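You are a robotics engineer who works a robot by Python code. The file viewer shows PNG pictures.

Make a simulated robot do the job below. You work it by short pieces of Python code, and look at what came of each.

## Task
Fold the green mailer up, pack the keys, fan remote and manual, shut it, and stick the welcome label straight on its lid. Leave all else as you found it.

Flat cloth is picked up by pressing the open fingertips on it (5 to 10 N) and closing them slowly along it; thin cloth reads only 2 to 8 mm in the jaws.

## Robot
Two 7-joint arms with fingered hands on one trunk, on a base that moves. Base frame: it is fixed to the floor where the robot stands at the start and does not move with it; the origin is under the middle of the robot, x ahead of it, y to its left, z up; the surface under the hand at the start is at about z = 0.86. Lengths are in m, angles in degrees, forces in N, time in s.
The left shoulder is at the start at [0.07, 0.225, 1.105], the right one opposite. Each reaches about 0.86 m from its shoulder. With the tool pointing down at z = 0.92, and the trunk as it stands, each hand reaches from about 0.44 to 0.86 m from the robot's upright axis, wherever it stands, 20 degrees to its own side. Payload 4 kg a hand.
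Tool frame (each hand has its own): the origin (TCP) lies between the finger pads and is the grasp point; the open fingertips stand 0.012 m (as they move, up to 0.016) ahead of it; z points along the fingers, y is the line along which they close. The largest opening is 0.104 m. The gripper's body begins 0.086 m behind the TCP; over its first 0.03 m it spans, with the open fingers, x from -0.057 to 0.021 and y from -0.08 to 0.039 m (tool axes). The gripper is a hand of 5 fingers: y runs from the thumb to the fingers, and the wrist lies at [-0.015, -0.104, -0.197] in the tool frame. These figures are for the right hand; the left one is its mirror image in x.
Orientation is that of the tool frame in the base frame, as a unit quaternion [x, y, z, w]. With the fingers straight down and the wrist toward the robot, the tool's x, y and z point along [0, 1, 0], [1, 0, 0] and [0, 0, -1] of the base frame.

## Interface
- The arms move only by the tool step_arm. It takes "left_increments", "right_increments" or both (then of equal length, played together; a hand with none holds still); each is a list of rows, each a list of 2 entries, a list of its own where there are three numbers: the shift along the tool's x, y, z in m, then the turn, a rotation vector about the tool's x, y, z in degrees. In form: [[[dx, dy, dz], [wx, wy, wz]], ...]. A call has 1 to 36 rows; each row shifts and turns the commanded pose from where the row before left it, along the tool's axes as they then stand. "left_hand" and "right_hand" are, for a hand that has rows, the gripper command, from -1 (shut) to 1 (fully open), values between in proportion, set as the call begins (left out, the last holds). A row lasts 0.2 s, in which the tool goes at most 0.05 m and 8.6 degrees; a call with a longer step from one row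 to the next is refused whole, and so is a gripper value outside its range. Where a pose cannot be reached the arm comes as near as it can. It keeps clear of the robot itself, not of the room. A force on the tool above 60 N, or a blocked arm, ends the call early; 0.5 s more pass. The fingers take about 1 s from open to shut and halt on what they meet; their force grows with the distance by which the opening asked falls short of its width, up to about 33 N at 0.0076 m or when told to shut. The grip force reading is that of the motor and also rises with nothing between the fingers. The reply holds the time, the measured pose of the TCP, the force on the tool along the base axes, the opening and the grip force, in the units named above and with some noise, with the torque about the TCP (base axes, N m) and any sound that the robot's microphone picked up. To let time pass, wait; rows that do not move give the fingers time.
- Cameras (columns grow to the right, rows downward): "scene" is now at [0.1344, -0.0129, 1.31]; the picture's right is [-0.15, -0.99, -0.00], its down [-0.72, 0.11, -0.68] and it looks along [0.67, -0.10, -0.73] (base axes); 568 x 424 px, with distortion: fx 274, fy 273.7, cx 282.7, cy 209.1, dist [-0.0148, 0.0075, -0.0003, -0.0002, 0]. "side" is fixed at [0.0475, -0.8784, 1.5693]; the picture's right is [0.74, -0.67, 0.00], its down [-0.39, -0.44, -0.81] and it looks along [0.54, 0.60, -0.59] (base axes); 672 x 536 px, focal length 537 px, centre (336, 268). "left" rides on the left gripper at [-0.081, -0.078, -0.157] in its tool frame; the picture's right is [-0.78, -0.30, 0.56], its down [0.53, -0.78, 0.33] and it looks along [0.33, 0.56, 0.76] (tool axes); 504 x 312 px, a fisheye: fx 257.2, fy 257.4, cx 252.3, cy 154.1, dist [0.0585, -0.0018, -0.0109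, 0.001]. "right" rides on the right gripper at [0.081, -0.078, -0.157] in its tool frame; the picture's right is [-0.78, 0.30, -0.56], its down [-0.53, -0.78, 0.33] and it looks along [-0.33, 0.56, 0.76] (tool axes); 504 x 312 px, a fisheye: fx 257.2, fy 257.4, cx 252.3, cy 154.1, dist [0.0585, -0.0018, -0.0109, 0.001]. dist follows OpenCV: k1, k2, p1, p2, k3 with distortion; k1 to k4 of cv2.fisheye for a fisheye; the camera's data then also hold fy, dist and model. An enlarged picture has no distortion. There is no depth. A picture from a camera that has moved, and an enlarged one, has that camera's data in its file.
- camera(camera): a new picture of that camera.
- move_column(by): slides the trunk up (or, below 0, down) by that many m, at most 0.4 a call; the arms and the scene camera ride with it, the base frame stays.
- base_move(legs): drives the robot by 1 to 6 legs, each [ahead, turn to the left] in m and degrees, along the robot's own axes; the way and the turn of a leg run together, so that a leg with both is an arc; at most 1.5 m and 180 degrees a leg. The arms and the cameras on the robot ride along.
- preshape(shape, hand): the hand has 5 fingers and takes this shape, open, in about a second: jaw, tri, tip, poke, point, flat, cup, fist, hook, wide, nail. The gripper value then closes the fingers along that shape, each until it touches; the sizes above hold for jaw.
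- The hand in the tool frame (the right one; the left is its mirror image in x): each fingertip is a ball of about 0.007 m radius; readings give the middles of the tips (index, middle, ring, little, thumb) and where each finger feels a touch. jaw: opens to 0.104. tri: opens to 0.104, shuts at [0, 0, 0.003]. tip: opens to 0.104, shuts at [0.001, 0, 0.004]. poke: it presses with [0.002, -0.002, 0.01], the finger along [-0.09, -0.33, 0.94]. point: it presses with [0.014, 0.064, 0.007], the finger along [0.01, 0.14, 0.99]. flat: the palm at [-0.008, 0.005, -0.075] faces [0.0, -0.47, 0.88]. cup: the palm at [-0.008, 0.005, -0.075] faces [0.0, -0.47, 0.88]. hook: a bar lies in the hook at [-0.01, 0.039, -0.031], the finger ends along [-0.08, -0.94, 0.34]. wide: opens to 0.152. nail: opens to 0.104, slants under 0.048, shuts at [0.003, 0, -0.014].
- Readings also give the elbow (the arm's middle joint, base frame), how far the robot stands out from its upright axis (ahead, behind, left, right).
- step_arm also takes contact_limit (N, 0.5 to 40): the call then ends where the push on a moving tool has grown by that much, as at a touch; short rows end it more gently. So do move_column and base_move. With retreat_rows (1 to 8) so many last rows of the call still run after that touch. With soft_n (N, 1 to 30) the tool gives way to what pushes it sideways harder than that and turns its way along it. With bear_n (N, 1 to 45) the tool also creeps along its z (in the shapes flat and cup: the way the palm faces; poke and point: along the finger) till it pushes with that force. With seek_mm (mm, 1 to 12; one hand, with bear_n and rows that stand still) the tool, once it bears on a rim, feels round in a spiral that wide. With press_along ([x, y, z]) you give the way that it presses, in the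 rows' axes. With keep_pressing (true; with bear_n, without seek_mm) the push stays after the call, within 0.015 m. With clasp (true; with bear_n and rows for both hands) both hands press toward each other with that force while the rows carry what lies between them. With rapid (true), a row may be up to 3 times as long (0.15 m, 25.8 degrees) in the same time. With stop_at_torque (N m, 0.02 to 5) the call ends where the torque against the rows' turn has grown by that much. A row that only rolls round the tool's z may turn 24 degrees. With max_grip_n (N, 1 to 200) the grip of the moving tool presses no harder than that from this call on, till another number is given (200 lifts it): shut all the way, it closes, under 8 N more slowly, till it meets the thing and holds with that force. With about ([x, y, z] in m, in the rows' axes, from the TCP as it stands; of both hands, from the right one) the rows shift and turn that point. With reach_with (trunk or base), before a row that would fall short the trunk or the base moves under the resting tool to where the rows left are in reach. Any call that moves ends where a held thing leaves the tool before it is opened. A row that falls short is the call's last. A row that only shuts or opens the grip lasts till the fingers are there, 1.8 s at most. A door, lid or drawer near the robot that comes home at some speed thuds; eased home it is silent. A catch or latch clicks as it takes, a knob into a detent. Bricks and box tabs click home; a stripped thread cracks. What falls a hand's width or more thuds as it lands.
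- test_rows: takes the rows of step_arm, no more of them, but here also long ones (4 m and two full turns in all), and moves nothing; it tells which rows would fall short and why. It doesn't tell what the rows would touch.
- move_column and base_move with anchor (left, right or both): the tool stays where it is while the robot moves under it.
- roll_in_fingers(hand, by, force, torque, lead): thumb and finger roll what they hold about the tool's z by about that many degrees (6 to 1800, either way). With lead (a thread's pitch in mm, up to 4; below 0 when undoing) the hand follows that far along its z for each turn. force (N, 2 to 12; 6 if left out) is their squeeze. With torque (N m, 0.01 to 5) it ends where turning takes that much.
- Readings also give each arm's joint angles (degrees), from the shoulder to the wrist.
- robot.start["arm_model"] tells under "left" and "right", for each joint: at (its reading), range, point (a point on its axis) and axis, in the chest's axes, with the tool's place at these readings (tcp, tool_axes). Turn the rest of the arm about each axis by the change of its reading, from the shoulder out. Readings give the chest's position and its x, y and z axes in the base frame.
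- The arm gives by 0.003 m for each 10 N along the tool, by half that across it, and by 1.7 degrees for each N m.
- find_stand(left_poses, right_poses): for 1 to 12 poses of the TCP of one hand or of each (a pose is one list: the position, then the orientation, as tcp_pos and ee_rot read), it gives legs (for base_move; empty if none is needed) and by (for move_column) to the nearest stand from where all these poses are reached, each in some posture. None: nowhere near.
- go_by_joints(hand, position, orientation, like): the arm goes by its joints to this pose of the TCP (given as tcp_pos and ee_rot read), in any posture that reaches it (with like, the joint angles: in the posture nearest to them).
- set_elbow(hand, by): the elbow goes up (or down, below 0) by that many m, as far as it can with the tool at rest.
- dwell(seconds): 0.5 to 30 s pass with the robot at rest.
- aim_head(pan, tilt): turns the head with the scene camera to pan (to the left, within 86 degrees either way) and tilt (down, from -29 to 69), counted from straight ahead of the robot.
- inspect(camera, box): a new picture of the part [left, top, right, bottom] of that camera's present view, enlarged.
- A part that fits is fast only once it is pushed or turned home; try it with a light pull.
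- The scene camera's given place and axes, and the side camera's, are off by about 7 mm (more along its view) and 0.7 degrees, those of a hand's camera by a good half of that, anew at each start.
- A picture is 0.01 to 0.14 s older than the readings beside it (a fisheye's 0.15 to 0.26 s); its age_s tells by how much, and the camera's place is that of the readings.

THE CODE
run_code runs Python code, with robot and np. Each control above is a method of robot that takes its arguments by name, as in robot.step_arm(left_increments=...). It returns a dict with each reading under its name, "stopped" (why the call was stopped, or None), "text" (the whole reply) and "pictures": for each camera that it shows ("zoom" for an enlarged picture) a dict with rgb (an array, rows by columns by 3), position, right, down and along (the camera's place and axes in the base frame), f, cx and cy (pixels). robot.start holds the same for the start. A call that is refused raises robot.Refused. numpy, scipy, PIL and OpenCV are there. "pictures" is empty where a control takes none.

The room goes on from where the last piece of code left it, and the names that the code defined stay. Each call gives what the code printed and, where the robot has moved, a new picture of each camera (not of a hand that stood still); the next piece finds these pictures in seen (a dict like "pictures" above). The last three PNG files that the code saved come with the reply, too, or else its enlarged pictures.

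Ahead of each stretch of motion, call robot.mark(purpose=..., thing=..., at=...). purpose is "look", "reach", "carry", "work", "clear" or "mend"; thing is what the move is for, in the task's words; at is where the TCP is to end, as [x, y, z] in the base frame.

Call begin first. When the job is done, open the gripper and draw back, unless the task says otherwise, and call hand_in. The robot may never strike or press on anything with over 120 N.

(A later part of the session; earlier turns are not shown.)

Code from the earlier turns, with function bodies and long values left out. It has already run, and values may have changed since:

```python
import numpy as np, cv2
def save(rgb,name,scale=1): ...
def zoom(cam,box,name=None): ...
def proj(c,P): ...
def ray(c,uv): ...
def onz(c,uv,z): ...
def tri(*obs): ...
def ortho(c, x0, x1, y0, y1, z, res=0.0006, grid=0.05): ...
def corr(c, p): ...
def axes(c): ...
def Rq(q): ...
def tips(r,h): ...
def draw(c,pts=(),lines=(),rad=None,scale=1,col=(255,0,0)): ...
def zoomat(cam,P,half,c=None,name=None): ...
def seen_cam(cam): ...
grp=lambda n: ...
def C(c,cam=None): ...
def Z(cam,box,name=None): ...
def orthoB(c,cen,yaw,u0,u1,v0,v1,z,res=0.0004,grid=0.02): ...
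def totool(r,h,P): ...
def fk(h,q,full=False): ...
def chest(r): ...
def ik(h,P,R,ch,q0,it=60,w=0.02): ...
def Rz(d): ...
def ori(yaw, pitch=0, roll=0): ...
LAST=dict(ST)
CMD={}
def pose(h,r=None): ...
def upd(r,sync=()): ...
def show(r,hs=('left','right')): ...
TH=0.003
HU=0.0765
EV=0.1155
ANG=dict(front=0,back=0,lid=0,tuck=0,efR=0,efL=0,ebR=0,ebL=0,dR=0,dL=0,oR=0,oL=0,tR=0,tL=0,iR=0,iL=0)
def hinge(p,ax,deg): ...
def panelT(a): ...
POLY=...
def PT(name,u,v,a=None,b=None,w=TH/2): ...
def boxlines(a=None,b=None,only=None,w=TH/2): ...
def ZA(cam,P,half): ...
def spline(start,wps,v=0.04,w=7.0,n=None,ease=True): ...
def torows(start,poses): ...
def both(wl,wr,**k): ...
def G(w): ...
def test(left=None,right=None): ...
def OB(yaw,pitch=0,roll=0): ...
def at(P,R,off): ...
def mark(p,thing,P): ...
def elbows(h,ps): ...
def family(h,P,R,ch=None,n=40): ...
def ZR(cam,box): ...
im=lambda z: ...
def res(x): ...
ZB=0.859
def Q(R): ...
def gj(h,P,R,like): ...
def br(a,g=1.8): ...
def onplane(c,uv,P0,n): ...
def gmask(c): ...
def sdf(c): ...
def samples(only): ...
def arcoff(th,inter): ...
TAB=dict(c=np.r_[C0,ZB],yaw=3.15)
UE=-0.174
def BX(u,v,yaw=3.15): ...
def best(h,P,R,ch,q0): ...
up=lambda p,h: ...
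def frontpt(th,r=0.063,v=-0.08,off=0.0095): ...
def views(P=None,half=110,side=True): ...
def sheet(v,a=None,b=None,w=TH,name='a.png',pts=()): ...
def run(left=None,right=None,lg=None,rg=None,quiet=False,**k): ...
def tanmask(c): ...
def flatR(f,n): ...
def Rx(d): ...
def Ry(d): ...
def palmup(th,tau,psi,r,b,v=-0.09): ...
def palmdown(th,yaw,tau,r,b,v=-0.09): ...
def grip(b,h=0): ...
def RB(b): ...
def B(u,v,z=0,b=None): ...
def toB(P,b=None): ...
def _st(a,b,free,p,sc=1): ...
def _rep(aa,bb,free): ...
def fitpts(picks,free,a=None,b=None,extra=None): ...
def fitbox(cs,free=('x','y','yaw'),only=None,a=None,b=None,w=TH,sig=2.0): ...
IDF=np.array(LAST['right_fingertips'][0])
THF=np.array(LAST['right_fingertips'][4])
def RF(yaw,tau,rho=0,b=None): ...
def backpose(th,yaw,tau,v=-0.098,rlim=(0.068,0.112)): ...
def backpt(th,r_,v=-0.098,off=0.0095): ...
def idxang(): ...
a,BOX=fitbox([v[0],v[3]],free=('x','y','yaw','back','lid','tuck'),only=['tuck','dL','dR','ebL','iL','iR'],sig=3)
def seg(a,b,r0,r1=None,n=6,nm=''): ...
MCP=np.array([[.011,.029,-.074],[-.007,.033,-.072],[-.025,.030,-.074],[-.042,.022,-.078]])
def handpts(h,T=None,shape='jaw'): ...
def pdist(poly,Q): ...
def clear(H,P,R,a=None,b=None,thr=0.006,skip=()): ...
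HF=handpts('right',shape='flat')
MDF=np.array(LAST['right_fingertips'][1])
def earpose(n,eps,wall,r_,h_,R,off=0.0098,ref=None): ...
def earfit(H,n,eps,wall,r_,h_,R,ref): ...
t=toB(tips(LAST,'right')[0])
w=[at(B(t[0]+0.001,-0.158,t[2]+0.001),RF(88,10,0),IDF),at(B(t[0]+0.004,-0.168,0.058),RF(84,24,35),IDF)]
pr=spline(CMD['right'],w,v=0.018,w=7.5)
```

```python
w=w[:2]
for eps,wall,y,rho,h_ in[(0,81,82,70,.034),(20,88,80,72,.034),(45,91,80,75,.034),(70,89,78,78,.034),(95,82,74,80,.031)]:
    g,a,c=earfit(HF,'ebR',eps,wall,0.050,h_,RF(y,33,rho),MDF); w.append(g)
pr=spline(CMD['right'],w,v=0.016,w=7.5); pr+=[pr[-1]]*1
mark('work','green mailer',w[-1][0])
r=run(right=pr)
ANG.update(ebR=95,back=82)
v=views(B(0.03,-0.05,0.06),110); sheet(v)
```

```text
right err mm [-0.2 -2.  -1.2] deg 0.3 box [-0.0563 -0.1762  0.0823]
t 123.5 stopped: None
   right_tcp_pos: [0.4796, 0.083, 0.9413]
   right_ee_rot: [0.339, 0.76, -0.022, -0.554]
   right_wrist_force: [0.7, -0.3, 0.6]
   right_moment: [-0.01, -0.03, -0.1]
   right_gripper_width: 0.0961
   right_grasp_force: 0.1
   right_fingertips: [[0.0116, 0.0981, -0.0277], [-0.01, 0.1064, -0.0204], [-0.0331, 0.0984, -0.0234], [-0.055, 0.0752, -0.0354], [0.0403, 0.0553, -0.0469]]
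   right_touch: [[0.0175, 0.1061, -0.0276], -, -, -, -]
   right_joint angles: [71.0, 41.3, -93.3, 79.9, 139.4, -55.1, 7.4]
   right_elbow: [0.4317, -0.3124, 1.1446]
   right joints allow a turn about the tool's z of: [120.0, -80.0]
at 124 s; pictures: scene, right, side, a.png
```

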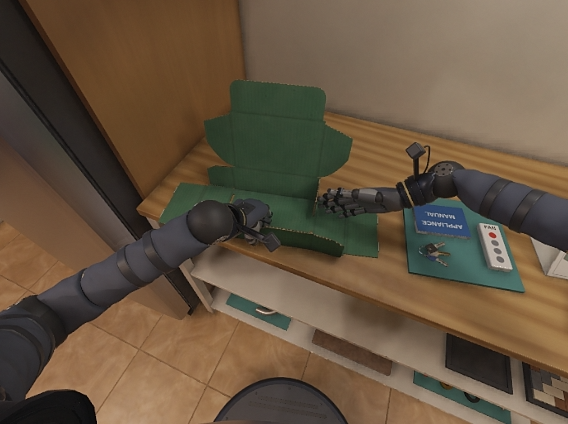

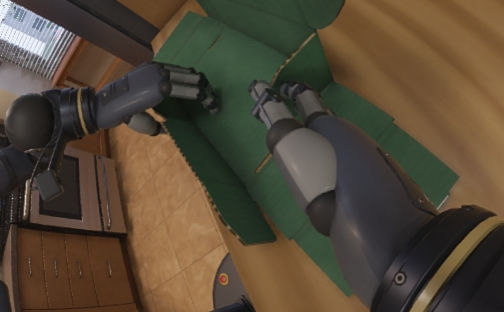

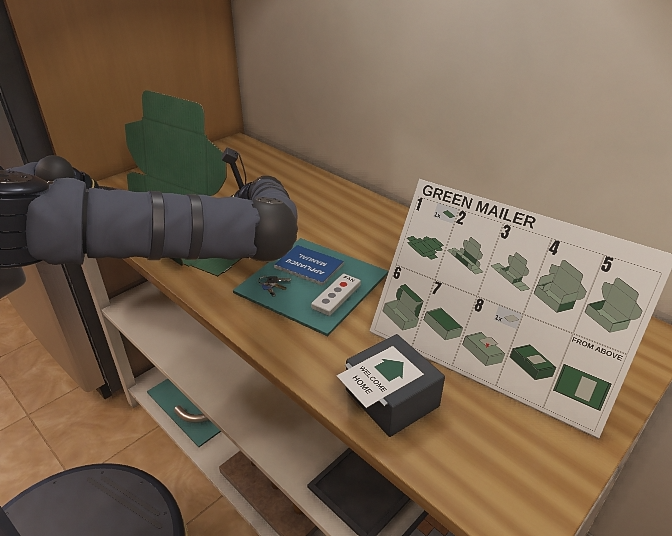

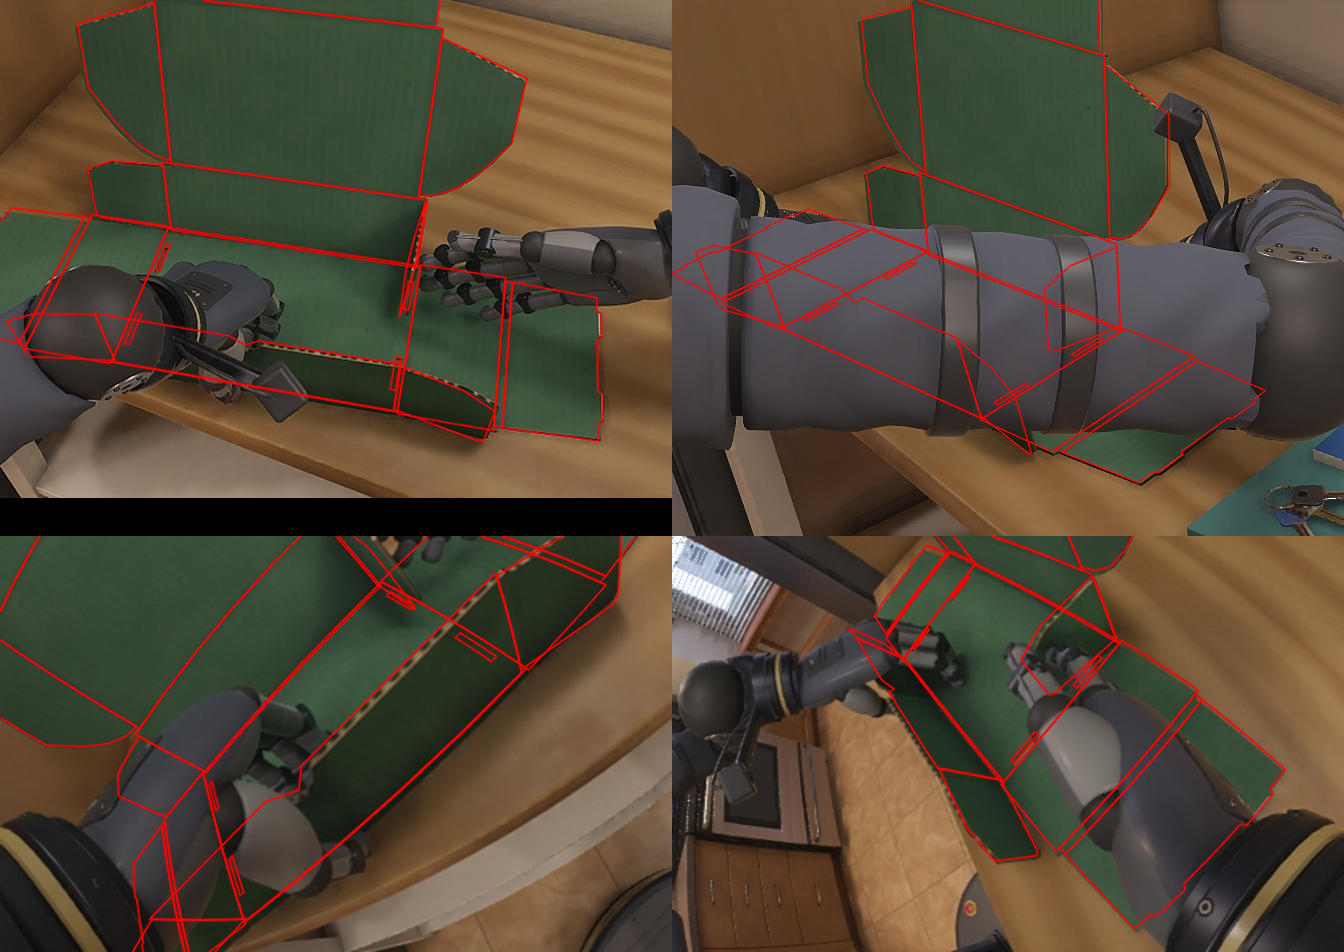

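```python
import inspect as _i
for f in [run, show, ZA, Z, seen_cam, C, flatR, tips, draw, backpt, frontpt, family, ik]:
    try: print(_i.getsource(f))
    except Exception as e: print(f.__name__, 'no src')
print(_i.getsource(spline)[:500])
print(CMD, MDF, IDF, THF)
v=views(B(0.03,-0.03,0.03),120); sheet(v)
```

```text
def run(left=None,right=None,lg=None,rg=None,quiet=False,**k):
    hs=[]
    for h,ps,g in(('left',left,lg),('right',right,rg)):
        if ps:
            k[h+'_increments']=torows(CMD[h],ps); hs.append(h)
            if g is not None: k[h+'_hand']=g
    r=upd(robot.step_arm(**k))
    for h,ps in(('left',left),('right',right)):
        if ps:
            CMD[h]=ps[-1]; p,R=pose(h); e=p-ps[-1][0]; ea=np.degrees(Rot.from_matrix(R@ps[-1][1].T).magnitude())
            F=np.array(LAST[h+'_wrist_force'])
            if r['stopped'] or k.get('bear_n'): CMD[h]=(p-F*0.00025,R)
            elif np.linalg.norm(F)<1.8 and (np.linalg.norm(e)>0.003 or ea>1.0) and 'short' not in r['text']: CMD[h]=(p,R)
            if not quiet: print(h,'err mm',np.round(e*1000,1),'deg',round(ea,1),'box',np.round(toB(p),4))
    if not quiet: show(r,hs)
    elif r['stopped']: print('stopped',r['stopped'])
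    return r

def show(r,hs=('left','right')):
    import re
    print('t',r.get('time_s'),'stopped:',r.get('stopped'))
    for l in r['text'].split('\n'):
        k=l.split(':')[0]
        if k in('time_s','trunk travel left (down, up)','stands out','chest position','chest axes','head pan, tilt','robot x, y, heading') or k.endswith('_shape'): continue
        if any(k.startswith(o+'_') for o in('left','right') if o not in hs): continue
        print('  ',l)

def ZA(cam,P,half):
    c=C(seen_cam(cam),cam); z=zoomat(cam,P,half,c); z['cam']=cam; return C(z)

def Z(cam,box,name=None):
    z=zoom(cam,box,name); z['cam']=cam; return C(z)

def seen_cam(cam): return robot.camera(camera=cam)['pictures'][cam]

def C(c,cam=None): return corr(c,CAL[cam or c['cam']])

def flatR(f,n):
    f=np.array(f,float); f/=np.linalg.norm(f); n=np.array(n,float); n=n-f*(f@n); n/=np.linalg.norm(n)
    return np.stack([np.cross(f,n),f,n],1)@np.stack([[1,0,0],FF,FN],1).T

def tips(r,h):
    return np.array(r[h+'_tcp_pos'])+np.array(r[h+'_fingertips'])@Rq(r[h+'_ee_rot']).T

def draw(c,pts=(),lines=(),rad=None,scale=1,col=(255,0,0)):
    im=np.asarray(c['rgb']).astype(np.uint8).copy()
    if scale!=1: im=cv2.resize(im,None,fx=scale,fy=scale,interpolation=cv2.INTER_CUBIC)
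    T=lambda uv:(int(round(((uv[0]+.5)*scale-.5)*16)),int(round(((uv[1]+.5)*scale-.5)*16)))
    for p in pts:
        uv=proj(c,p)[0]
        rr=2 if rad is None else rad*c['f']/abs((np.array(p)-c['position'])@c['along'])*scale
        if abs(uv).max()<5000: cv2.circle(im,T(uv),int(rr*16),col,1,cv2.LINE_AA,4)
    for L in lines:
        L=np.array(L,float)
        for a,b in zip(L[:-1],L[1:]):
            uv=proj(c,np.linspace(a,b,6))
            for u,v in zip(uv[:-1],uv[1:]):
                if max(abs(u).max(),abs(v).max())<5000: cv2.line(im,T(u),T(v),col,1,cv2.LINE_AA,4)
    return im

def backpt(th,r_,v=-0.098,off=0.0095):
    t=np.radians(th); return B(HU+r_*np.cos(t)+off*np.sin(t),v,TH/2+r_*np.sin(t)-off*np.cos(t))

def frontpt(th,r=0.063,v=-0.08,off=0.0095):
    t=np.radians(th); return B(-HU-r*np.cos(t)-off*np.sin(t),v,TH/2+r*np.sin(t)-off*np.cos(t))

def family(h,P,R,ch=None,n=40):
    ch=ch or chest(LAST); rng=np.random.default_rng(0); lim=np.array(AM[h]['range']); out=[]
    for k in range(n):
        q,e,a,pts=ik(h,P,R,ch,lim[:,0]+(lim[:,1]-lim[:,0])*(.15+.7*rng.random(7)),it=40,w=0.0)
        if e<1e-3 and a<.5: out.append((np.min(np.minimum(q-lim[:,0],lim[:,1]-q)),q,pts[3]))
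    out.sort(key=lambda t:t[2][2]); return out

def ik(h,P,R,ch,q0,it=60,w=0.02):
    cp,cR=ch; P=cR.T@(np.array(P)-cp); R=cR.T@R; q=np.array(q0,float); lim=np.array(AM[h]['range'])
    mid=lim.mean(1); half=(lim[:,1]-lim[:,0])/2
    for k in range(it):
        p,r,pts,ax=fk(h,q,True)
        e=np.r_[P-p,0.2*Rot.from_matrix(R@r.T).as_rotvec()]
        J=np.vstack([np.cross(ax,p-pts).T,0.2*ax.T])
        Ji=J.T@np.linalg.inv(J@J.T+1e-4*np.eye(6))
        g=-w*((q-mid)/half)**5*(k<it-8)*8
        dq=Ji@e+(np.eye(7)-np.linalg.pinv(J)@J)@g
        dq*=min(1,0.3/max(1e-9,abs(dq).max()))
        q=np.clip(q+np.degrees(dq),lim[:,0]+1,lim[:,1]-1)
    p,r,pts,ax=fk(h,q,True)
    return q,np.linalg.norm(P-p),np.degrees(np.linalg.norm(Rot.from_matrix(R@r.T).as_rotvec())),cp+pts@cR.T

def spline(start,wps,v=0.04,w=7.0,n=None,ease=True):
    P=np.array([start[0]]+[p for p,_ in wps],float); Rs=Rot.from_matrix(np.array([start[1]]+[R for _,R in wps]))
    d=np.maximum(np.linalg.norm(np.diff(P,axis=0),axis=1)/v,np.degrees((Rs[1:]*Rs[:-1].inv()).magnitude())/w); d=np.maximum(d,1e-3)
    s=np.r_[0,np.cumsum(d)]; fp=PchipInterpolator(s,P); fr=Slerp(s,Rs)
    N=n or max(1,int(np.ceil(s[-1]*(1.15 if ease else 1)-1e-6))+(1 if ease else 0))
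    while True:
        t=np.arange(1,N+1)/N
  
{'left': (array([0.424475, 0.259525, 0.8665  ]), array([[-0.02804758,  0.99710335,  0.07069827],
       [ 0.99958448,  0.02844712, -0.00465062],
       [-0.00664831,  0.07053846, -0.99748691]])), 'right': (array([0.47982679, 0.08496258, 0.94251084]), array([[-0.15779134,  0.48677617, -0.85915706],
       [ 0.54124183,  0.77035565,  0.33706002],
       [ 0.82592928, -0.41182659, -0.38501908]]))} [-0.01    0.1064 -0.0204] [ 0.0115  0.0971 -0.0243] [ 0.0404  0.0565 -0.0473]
at 124 s; pictures: a.png
```

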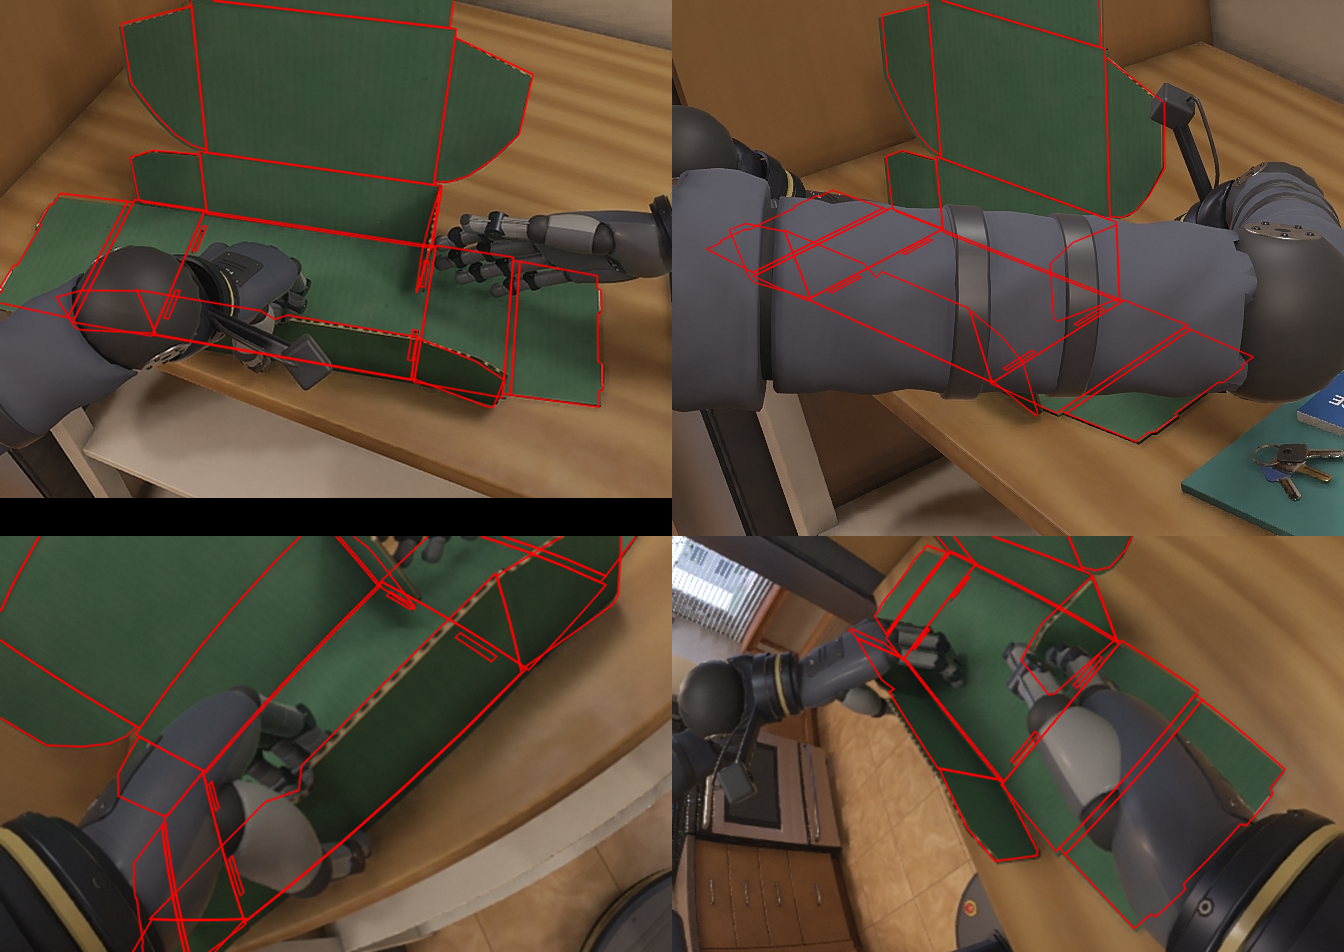

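```python
wps=[]
for eps,wall,y,rho in [(118,78,70,82),(136,75,66,84)]:
    p,a,c=earfit(HF,'ebR',eps,wall,0.050,0.030,RF(y,33,rho),MDF); wps.append(p); print(eps,np.round(p[0],4),np.round(toB(p[0]),4),c)
    print('  tips',np.round(toB(p[0]+np.array(LAST['right_fingertips'])@p[1].T),3).tolist())
print('left tips',np.round(toB(tips(LAST,'left')),3).tolist())
path=spline(CMD['right'],wps,v=0.012,w=4); print(len(path)); test(right=path)
```

```text
118 [0.4739 0.1155 0.9462] [-0.0537 -0.1433  0.0872] {'base': ('ring', 15.3), 'ebR': ('idx', 0.1), 'oR': ('lit', 11.3), 'table': ('lit', 14.3)}
  tips [[0.036, -0.098, 0.065], [0.035, -0.101, 0.041], [0.03, -0.12, 0.026], [0.021, -0.152, 0.022], [0.021, -0.118, 0.114]]
136 [0.475  0.1383 0.9485] [-0.047  -0.1215  0.0895] {'base': ('ring', 15.5), 'ebR': ('mid', 0.3), 'oR': ('lit', 11.5), 'table': ('lit', 14.5)}
  tips [[0.045, -0.084, 0.065], [0.044, -0.086, 0.041], [0.037, -0.105, 0.027], [0.025, -0.137, 0.022], [0.03, -0.103, 0.115]]
left tips [[-0.041, -0.004, 0.011], [-0.042, 0.014, 0.012], [-0.041, 0.031, 0.014], [-0.036, 0.045, 0.026], [-0.087, 0.013, 0.011]]
7
every row is in reach
right fingertips at the last pose, as now bent (base frame): [[0.556, 0.197, 0.925], [0.554, 0.194, 0.9], [0.553, 0.174, 0.886], [0.549, 0.14, 0.881], [0.546, 0.175, 0.974]]
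at 124 s; pictures: scene, side
```

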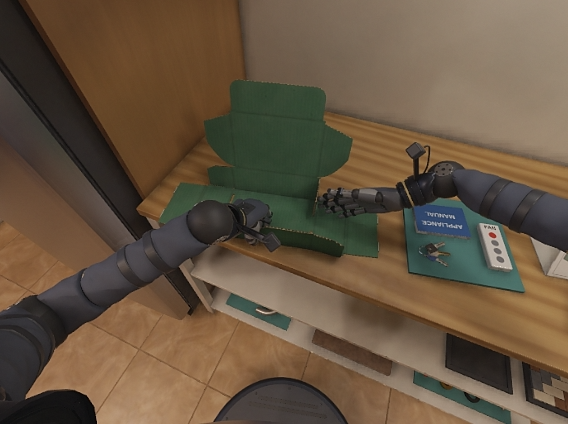

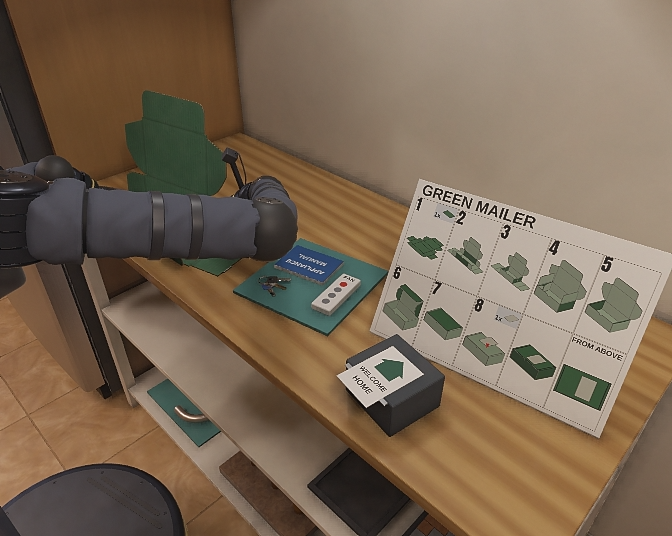

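```python
mark('work','right back ear of the mailer',wps[-1][0])
r=run(right=path+[path[-1]]*3)
v=views(B(0.03,-0.06,0.03),100)
a=dict(ANG); a['ebR']=132; a['back']=76
a,b=fitbox(v[:1]+v[3:],free=('back','lid','ebR'),a=a)
sheet(v,a,b)
```

```text
right err mm [-0.1 -1.3 -1. ] deg 0.2 box [-0.0475 -0.1227  0.0885]
t 125.9 stopped: None
   right_tcp_pos: [0.4749, 0.137, 0.9475]
   right_ee_rot: [0.401, 0.712, 0.018, -0.576]
   right_wrist_force: [0.1, -1.4, 0.4]
   right_mean force: [-0.19, -0.61, 0.61]
   right_moment: [0.02, -0.01, -0.04]
   right_gripper_width: 0.0
   right_grasp_force: 0.0
   right_fingertips: [[0.0124, 0.0961, -0.0248], [-0.0108, 0.1056, -0.0189], [-0.0331, 0.0984, -0.0234], [-0.055, 0.0752, -0.0354], [0.0403, 0.0553, -0.0469]]
   right_touch: [-, [-0.0069, 0.1139, -0.018], -, -, -]
   right_joint angles: [71.9, 38.6, -95.9, 84.2, 139.1, -41.8, 18.6]
   right_elbow: [0.4327, -0.2973, 1.1472]
   right joints allow a turn about the tool's z of: [120.0, -90.0]
fit {'back': 73.9, 'lid': -2.4, 'ebR': 135.0} [0.4906 0.2677 0.859 ] {'yaw': 14.31} inliers 0.26
at 126 s; pictures: scene, right, side, a.png
```

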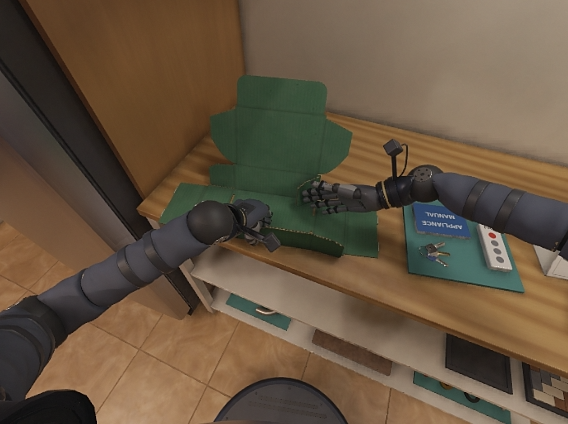

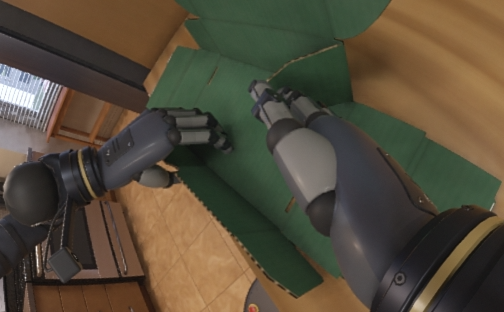

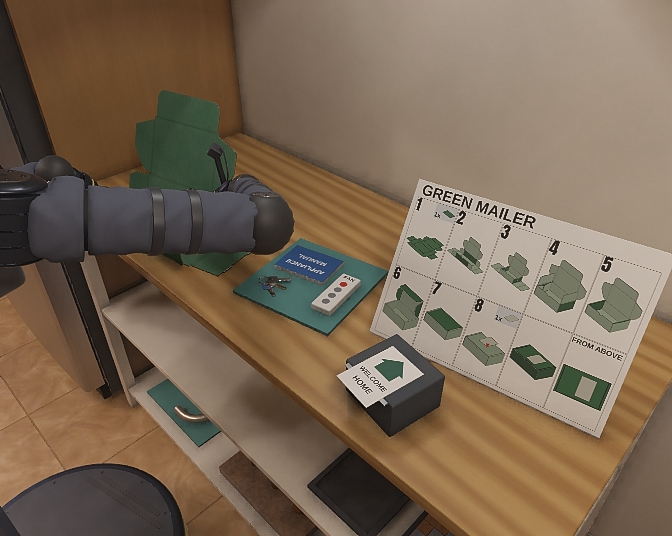

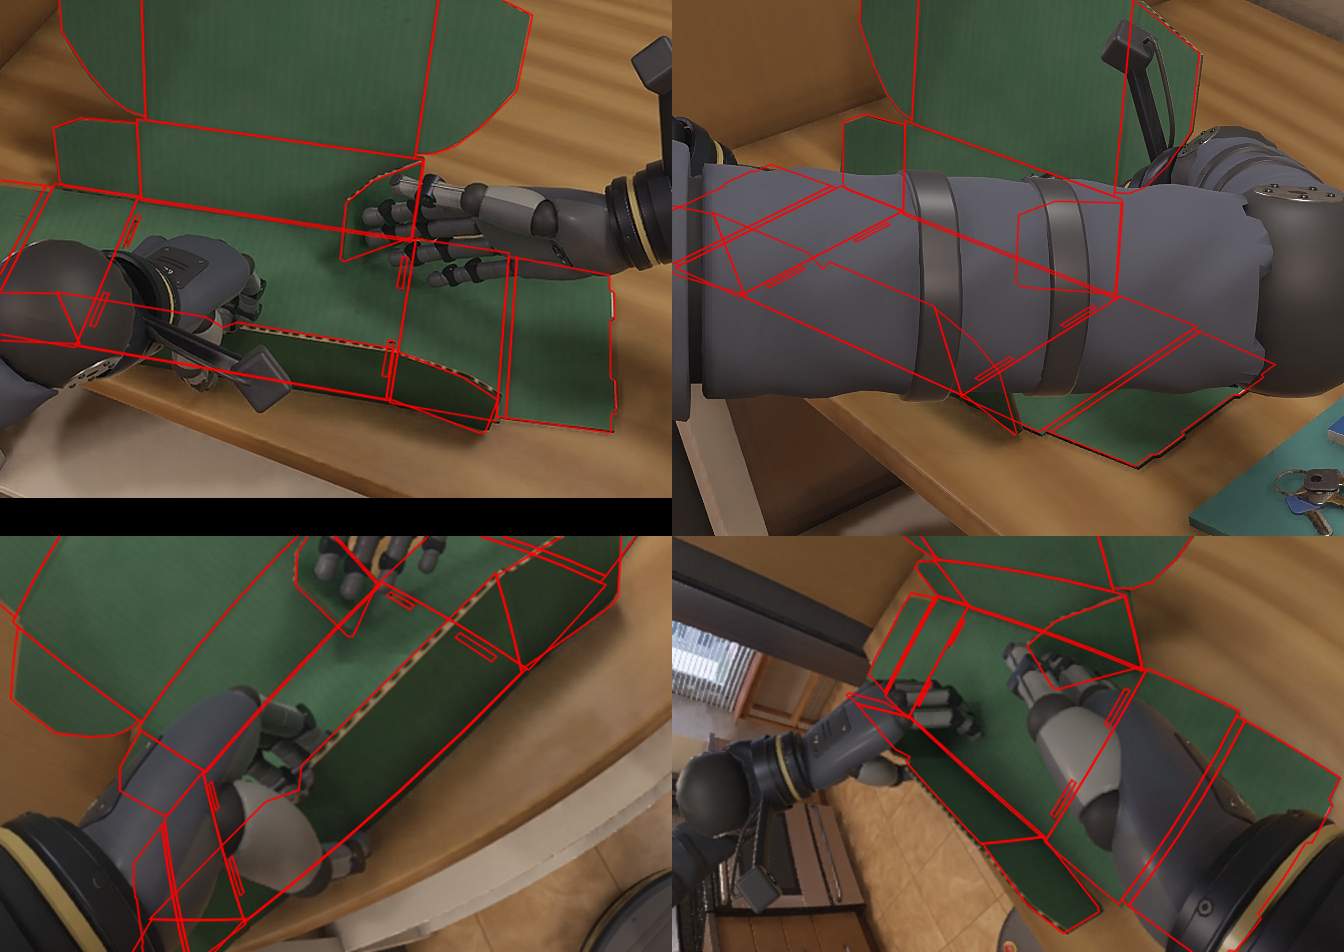

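```python
ANG.update(back=74,ebR=135)
fw=[]
for eps,wall,y,rho in [(-12,86,95,85),(15,88,95,85),(45,90,95,85),(70,88,95,88),(95,86,98,90),(118,83,102,92),(138,81,106,95)]:
    p,a,c=earfit(HF,'efR',eps,wall,0.050,0.036,RF(y,33,rho),MDF); fw.append(p); print(eps,np.round(p[0],4),np.round(toB(p[0]),4),c)
    print('  tips',np.round(toB(p[0]+np.array(LAST['right_fingertips'])@p[1].T),3).tolist())
```

```text
-12 [ 0.3787 -0.002   0.9433] [-0.1751 -0.2336  0.0843] {'efR': ('mid', 0.1), 'table': ('lit', 8.2)}
  tips [[-0.116, -0.157, 0.06], [-0.114, -0.16, 0.034], [-0.11, -0.179, 0.02], [-0.105, -0.213, 0.016], [-0.116, -0.181, 0.108]]
15 [4.171e-01 6.000e-04 9.458e-01] [-0.1373 -0.2406  0.0868] {'efR': ('mid', 0.2), 'oR': ('ring', 11.8), 'tR': ('ring', 13.4), 'iR': ('lit', 7.7), 'table': ('lit', 10.7)}
  tips [[-0.078, -0.164, 0.062], [-0.076, -0.167, 0.037], [-0.072, -0.186, 0.023], [-0.068, -0.22, 0.019], [-0.078, -0.188, 0.111]]
45 [0.4408 0.0156 0.9458] [-0.1106 -0.232   0.0868] {'efR': ('idx', 0.2), 'oR': ('ring', 11.7), 'tR': ('lit', 10.8), 'iR': ('lit', 7.6), 'table': ('lit', 10.6)}
  tips [[-0.051, -0.155, 0.062], [-0.05, -0.158, 0.037], [-0.045, -0.177, 0.023], [-0.041, -0.211, 0.019], [-0.051, -0.179, 0.111]]
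70 [0.4497 0.0339 0.9502] [-0.0974 -0.2164  0.0912] {'efR': ('idx', 0.1), 'oR': ('lit', 9.4), 'tR': ('lit', 9.0), 'iR': ('lit', 9.3), 'table': ('lit', 12.0)}
  tips [[-0.037, -0.142, 0.064], [-0.037, -0.145, 0.038], [-0.034, -0.164, 0.024], [-0.03, -0.197, 0.02], [-0.036, -0.165, 0.112]]
95 [0.4556 0.0545 0.9542] [-0.0866 -0.1979  0.0952] {'efR': ('idx', 0.2), 'oR': ('lit', 11.1), 'tR': ('lit', 17.5), 'table': ('lit', 14.1)}
  tips [[-0.03, -0.121, 0.066], [-0.03, -0.125, 0.04], [-0.027, -0.144, 0.026], [-0.022, -0.177, 0.022], [-0.026, -0.145, 0.114]]
118 [0.4526 0.0737 0.9585] [-0.0848 -0.1786  0.0995] {'base': ('ring', 17.7), 'efR': ('idx', 0.1), 'oR': ('lit', 13.4), 'table': ('lit', 16.4)}
  tips [[-0.033, -0.099, 0.068], [-0.033, -0.103, 0.043], [-0.03, -0.122, 0.029], [-0.024, -0.155, 0.024], [-0.026, -0.122, 0.117]]
138 [0.4444 0.0877 0.9616] [-0.0892 -0.1629  0.1026] {'base': ('ring', 17.8), 'efR': ('mid', 0.3), 'oR': ('lit', 13.8), 'table': ('lit', 16.8)}
  tips [[-0.042, -0.082, 0.068], [-0.043, -0.086, 0.043], [-0.04, -0.105, 0.029], [-0.032, -0.138, 0.025], [-0.033, -0.104, 0.117]]
at 126 s; pictures: none, as the robot has not moved
```

```python
def chk(path,H,a=None,b=None,thr=0.004,skip=()):
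    for i,(p,R) in enumerate(path):
        c=clear(H,p,R,a,b,thr=thr,skip=skip)
        if c: print(i,np.round(toB(p),3),c)
w=[at(B(0.012,-0.150,0.043),RF(72,33,84),MDF),at(B(-0.035,-0.203,0.044),RF(85,33,85),MDF),at(B(-0.108,-0.207,0.040),RF(95,33,85),MDF),at(B(-0.123,-0.185,0.037),RF(95,33,85),MDF),at(B(-0.119,-0.162,0.036),RF(95,33,85),MDF)]
path=spline(CMD['right'],w,v=0.03,w=6); print(len(path))
a=dict(ANG); a.update(ebR=85,back=81)
chk(path[3:],HF,a,thr=0.008); test(right=path)
```

```text
12
8 [-0.181 -0.236  0.085] {'efR': ('mid', 7.0)}
every row is in reach
right fingertips at the last pose, as now bent (base frame): [[0.412, 0.082, 0.919], [0.414, 0.079, 0.893], [0.423, 0.062, 0.88], [0.436, 0.03, 0.876], [0.418, 0.059, 0.968]]
at 126 s; pictures: scene, side
```

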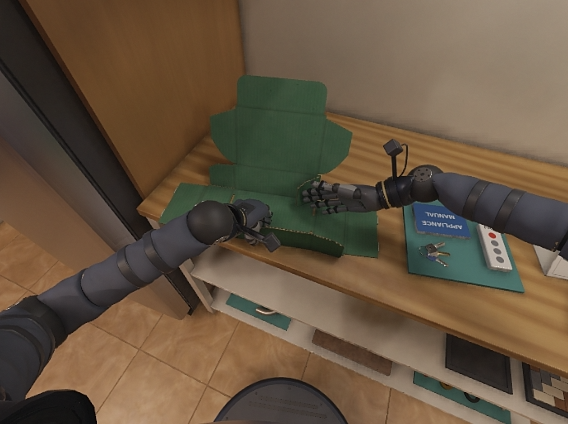

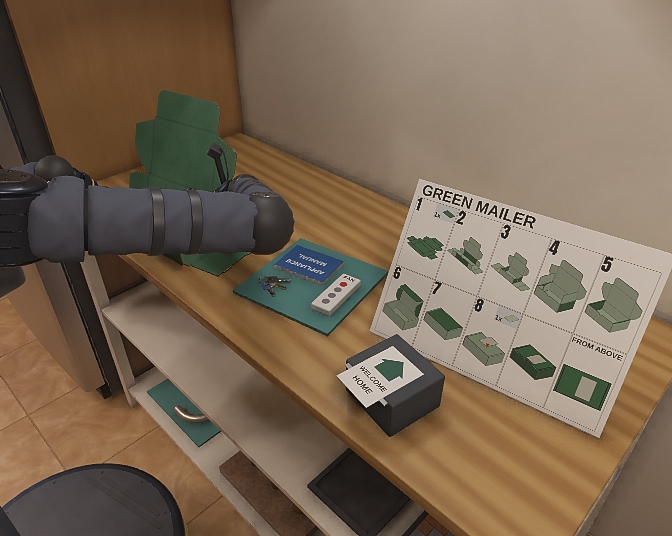

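```python
mark('reach','right front ear of the mailer',path[-1][0])
r=run(right=path)
v=views(B(0.0,-0.06,0.03),100)
a=dict(ANG); a['ebR']=80; a['back']=80
a,b=fitbox(v,free=('x','y','yaw','back','lid','ebR','efR','front'),a=a)
sheet(v,a,b,pts=tips(LAST,'right'))
```

```text
right err mm [ 1.  -3.3  0.1] deg 0.3 box [-0.1813 -0.2397  0.0854]
t 129.3 stopped: None
   right_tcp_pos: [0.3741, -0.0094, 0.9444]
   right_ee_rot: [0.214, 0.784, -0.126, -0.568]
   right_wrist_force: [0.2, -0.1, 0.6]
   right_moment: [0.03, 0.02, -0.01]
   right_gripper_width: 0.0
   right_grasp_force: 0.0
   right_fingertips: [[0.0124, 0.0961, -0.0248], [-0.0099, 0.1063, -0.0185], [-0.0331, 0.0984, -0.0234], [-0.055, 0.0752, -0.0354], [0.0403, 0.0553, -0.0469]]
   right_joint angles: [69.3, 51.9, -95.8, 95.3, 138.0, -66.4, 0.5]
   right_elbow: [0.4026, -0.3658, 1.15]
   right joints allow a turn about the tool's z of: [150.0, -90.0]
fit {'back': 69.8, 'lid': -0.6, 'ebR': 68.8, 'efR': -8.3, 'front': 87.0} [0.4887 0.2658 0.859 ] {'yaw': 14.9} inliers 0.21
at 129 s; pictures: scene, right, side, a.png
```

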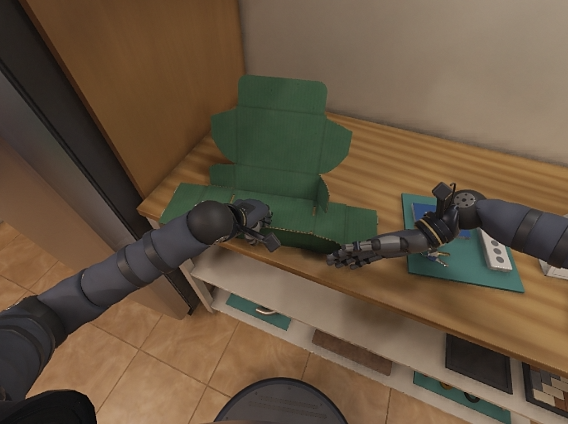

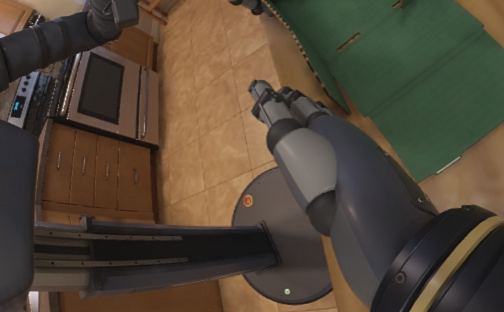

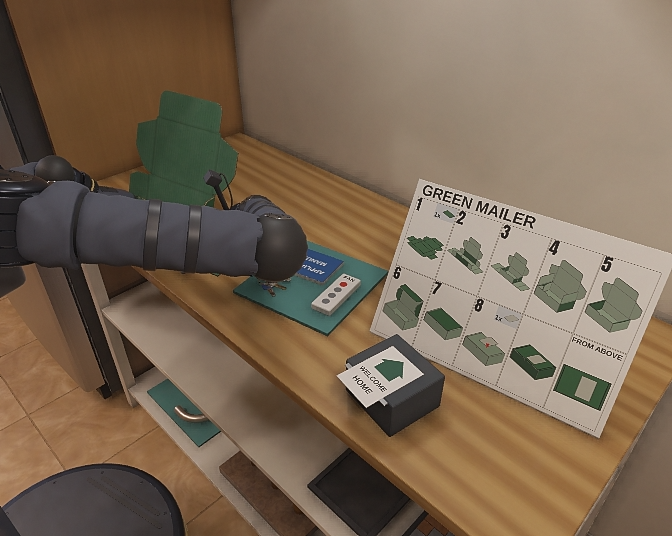

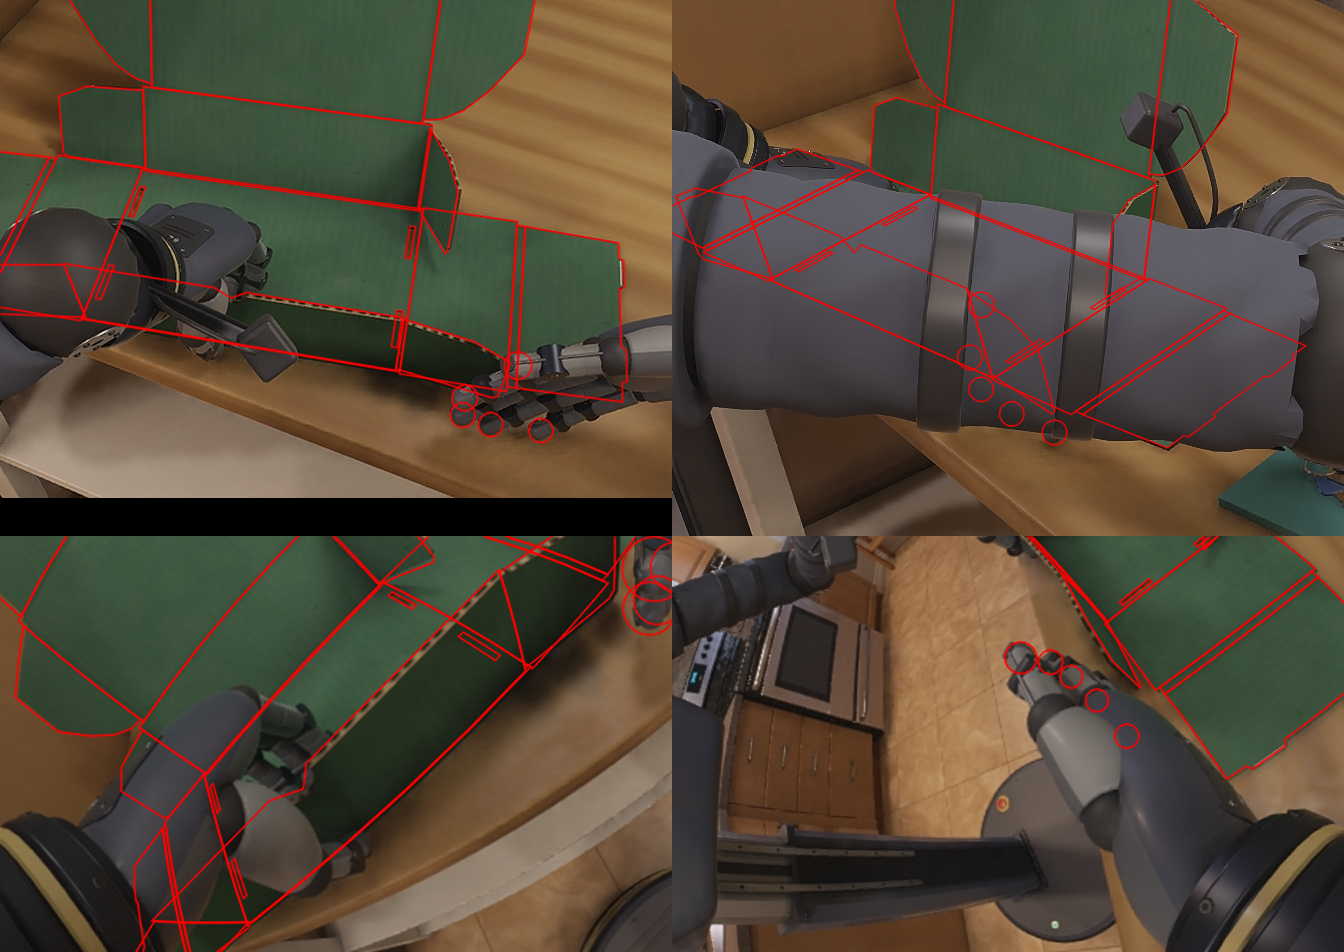

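```python
ANG.update(back=70,ebR=69,efR=-8,front=87); BOX.update(c=np.array([0.4897,0.2667,0.859]),yaw=14.6)
fw=[]
for eps,wall,y,rho in [(-6,87,95,85),(15,89,95,85),(45,90,95,85),(70,88,95,88),(95,86,98,90),(118,83,102,92),(138,81,106,95)]:
    p,a,c=earfit(HF,'efR',eps,wall,0.050,0.036,RF(y,33,rho),MDF); fw.append(p); print(eps,c)
path=spline(CMD['right'],fw[:5],v=0.014,w=4); print(len(path)); 
mark('work','right front ear of the mailer',fw[-1][0])
r=run(right=path)
v=views(B(0.0,-0.06,0.03),100)
a=dict(ANG); a['efR']=92; a['front']=86
a,b=fitbox(v,free=('x','y','yaw','back','ebR','efR','front'),a=a)
sheet(v,a,b,pts=tips(LAST,'right'))
```

```text
-6 {'efR': ('mid', -0.2), 'iR': ('lit', 18.1), 'table': ('lit', 9.3)}
15 {'efR': ('mid', -0.0), 'oR': ('ring', 11.8), 'tR': ('ring', 13.4), 'iR': ('lit', 7.7), 'table': ('lit', 10.7)}
45 {'efR': ('idx', 0.2), 'oR': ('ring', 11.7), 'tR': ('lit', 10.8), 'iR': ('lit', 7.6), 'table': ('lit', 10.6)}
70 {'efR': ('idx', 0.1), 'oR': ('lit', 9.4), 'tR': ('lit', 9.0), 'iR': ('lit', 9.3), 'table': ('lit', 12.0)}
95 {'efR': ('idx', 0.2), 'oR': ('lit', 11.1), 'tR': ('lit', 17.5), 'table': ('lit', 14.1)}
118 {'base': ('ring', 17.7), 'efR': ('idx', 0.1), 'oR': ('lit', 13.4), 'table': ('lit', 16.4)}
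138 {'base': ('ring', 17.8), 'efR': ('mid', 0.3), 'oR': ('lit', 13.8), 'table': ('lit', 16.8)}
11
right err mm [-0.3  3.1 -0.4] deg 0.2 box [-0.0861 -0.1949  0.0948]
t 132.0 stopped: None
   right_tcp_pos: [0.4555, 0.0564, 0.9538]
   right_ee_rot: [0.214, 0.764, -0.15, -0.59]
   right_wrist_force: [0.2, -1.3, 0.1]
   right_moment: [-0.07, 0.0, -0.01]
   right_gripper_width: 0.0959
   right_grasp_force: 0.0
   right_fingertips: [[0.0118, 0.0966, -0.0256], [-0.0105, 0.1056, -0.0189], [-0.0331, 0.0984, -0.0234], [-0.055, 0.0752, -0.0354], [0.0403, 0.0553, -0.0469]]
   right_touch: [[0.016, 0.1028, -0.024], -, -, -, -]
   right_joint angles: [71.7, 33.5, -93.6, 67.0, 142.7, -79.8, 0.1]
   right_elbow: [0.4455, -0.2681, 1.1401]
   right joints allow a turn about the tool's z of: [110.0, -60.0]
fit {'back': 68.3, 'ebR': 68.4, 'efR': 94.8, 'front': 88.8} [0.4875 0.266  0.859 ] {'yaw': 15.03} inliers 0.2
at 132 s; pictures: scene, right, side, a.png
```

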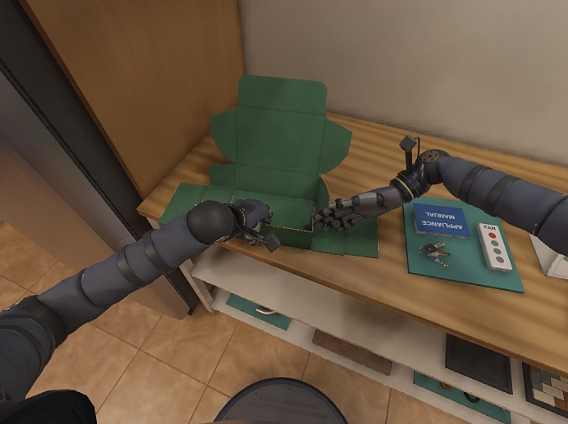

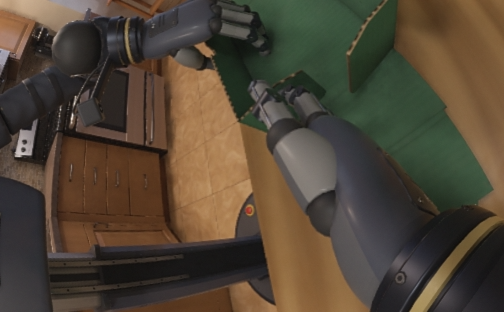

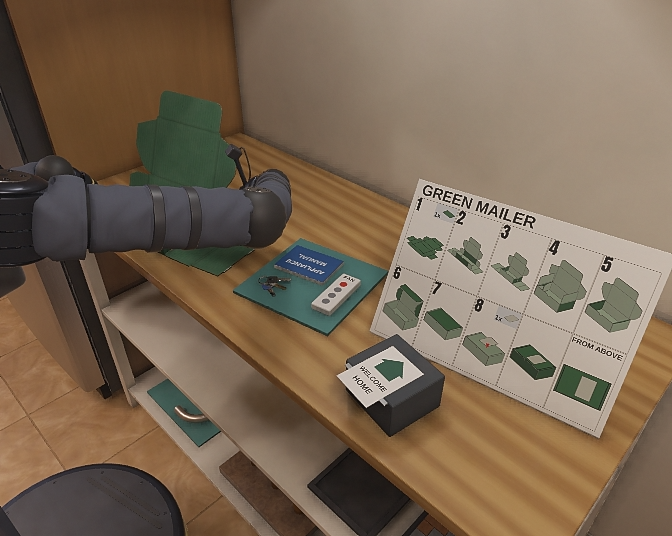

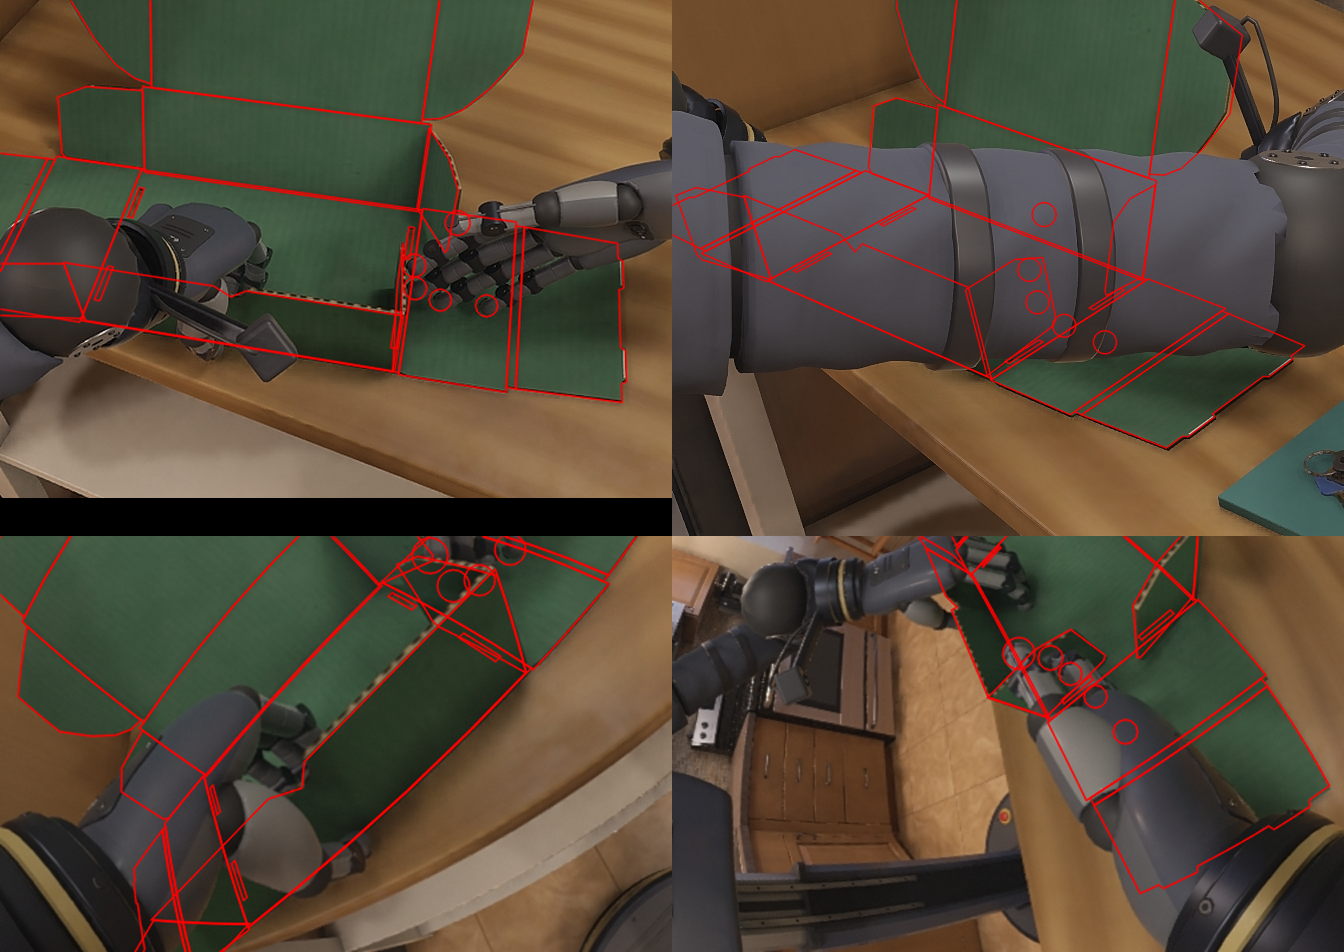

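```python
ANG.update(efR=95,front=88)
fw=[]
for eps,wall,y,rho in [(118,85,101,92),(140,83,104,95)]:
    p,a,c=earfit(HF,'efR',eps,wall,0.050,0.036,RF(y,33,rho),MDF); fw.append(p); print(eps,c)
path=spline(CMD['right'],fw,v=0.012,w=4); print(len(path)); test(right=path)
r=run(right=path+[path[-1]]*3)
v=views(B(0.0,-0.06,0.03),100)
a=dict(ANG); a['efR']=136; a['front']=84
a,b=fitbox(v,free=('back','ebR','efR','front'),a=a)
sheet(v,a,b,pts=tips(LAST,'right'))
```

```text
118 {'base': ('ring', 16.2), 'efR': ('idx', 0.2), 'oR': ('lit', 11.9), 'table': ('lit', 14.9)}
140 {'base': ('ring', 16.5), 'efR': ('mid', 0.3), 'oR': ('lit', 12.4), 'table': ('lit', 15.4)}
5
every row is in reach
right fingertips at the last pose, as now bent (base frame): [[0.471, 0.177, 0.925], [0.469, 0.174, 0.899], [0.477, 0.156, 0.886], [0.491, 0.125, 0.882], [0.483, 0.159, 0.974]]
right err mm [-0.3 -1.  -0.4] deg 0.3 box [-0.0921 -0.1608  0.1009]
t 134.1 stopped: None
   right_tcp_pos: [0.4411, 0.0879, 0.9599]
   right_ee_rot: [0.198, 0.746, -0.183, -0.609]
   right_wrist_force: [0.5, -1.1, -0.3]
   right_mean force: [0.84, -0.2, 0.15]
   right_moment: [0.04, -0.08, -0.05]
   right_gripper_width: 0.0
   right_grasp_force: 0.0
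   right_fingertips: [[0.0116, 0.0965, -0.0244], [-0.0105, 0.1056, -0.0189], [-0.0331, 0.0984, -0.0234], [-0.055, 0.0752, -0.0354], [0.0403, 0.0553, -0.0469]]
   right_touch: [-, [-0.0093, 0.1071, -0.014], -, -, -]
   right_joint angles: [70.1, 26.9, -90.7, 62.5, 141.6, -83.9, 4.0]
   right_elbow: [0.4497, -0.233, 1.1294]
   right joints allow a turn about the tool's z of: [100.0, -60.0]
fit {'back': 70.6, 'ebR': 68.4, 'efR': 138.9, 'front': 83.4} [0.4897 0.2667 0.859 ] {'yaw': 14.6} inliers 0.18
at 134 s; pictures: scene, right, side, a.png
```

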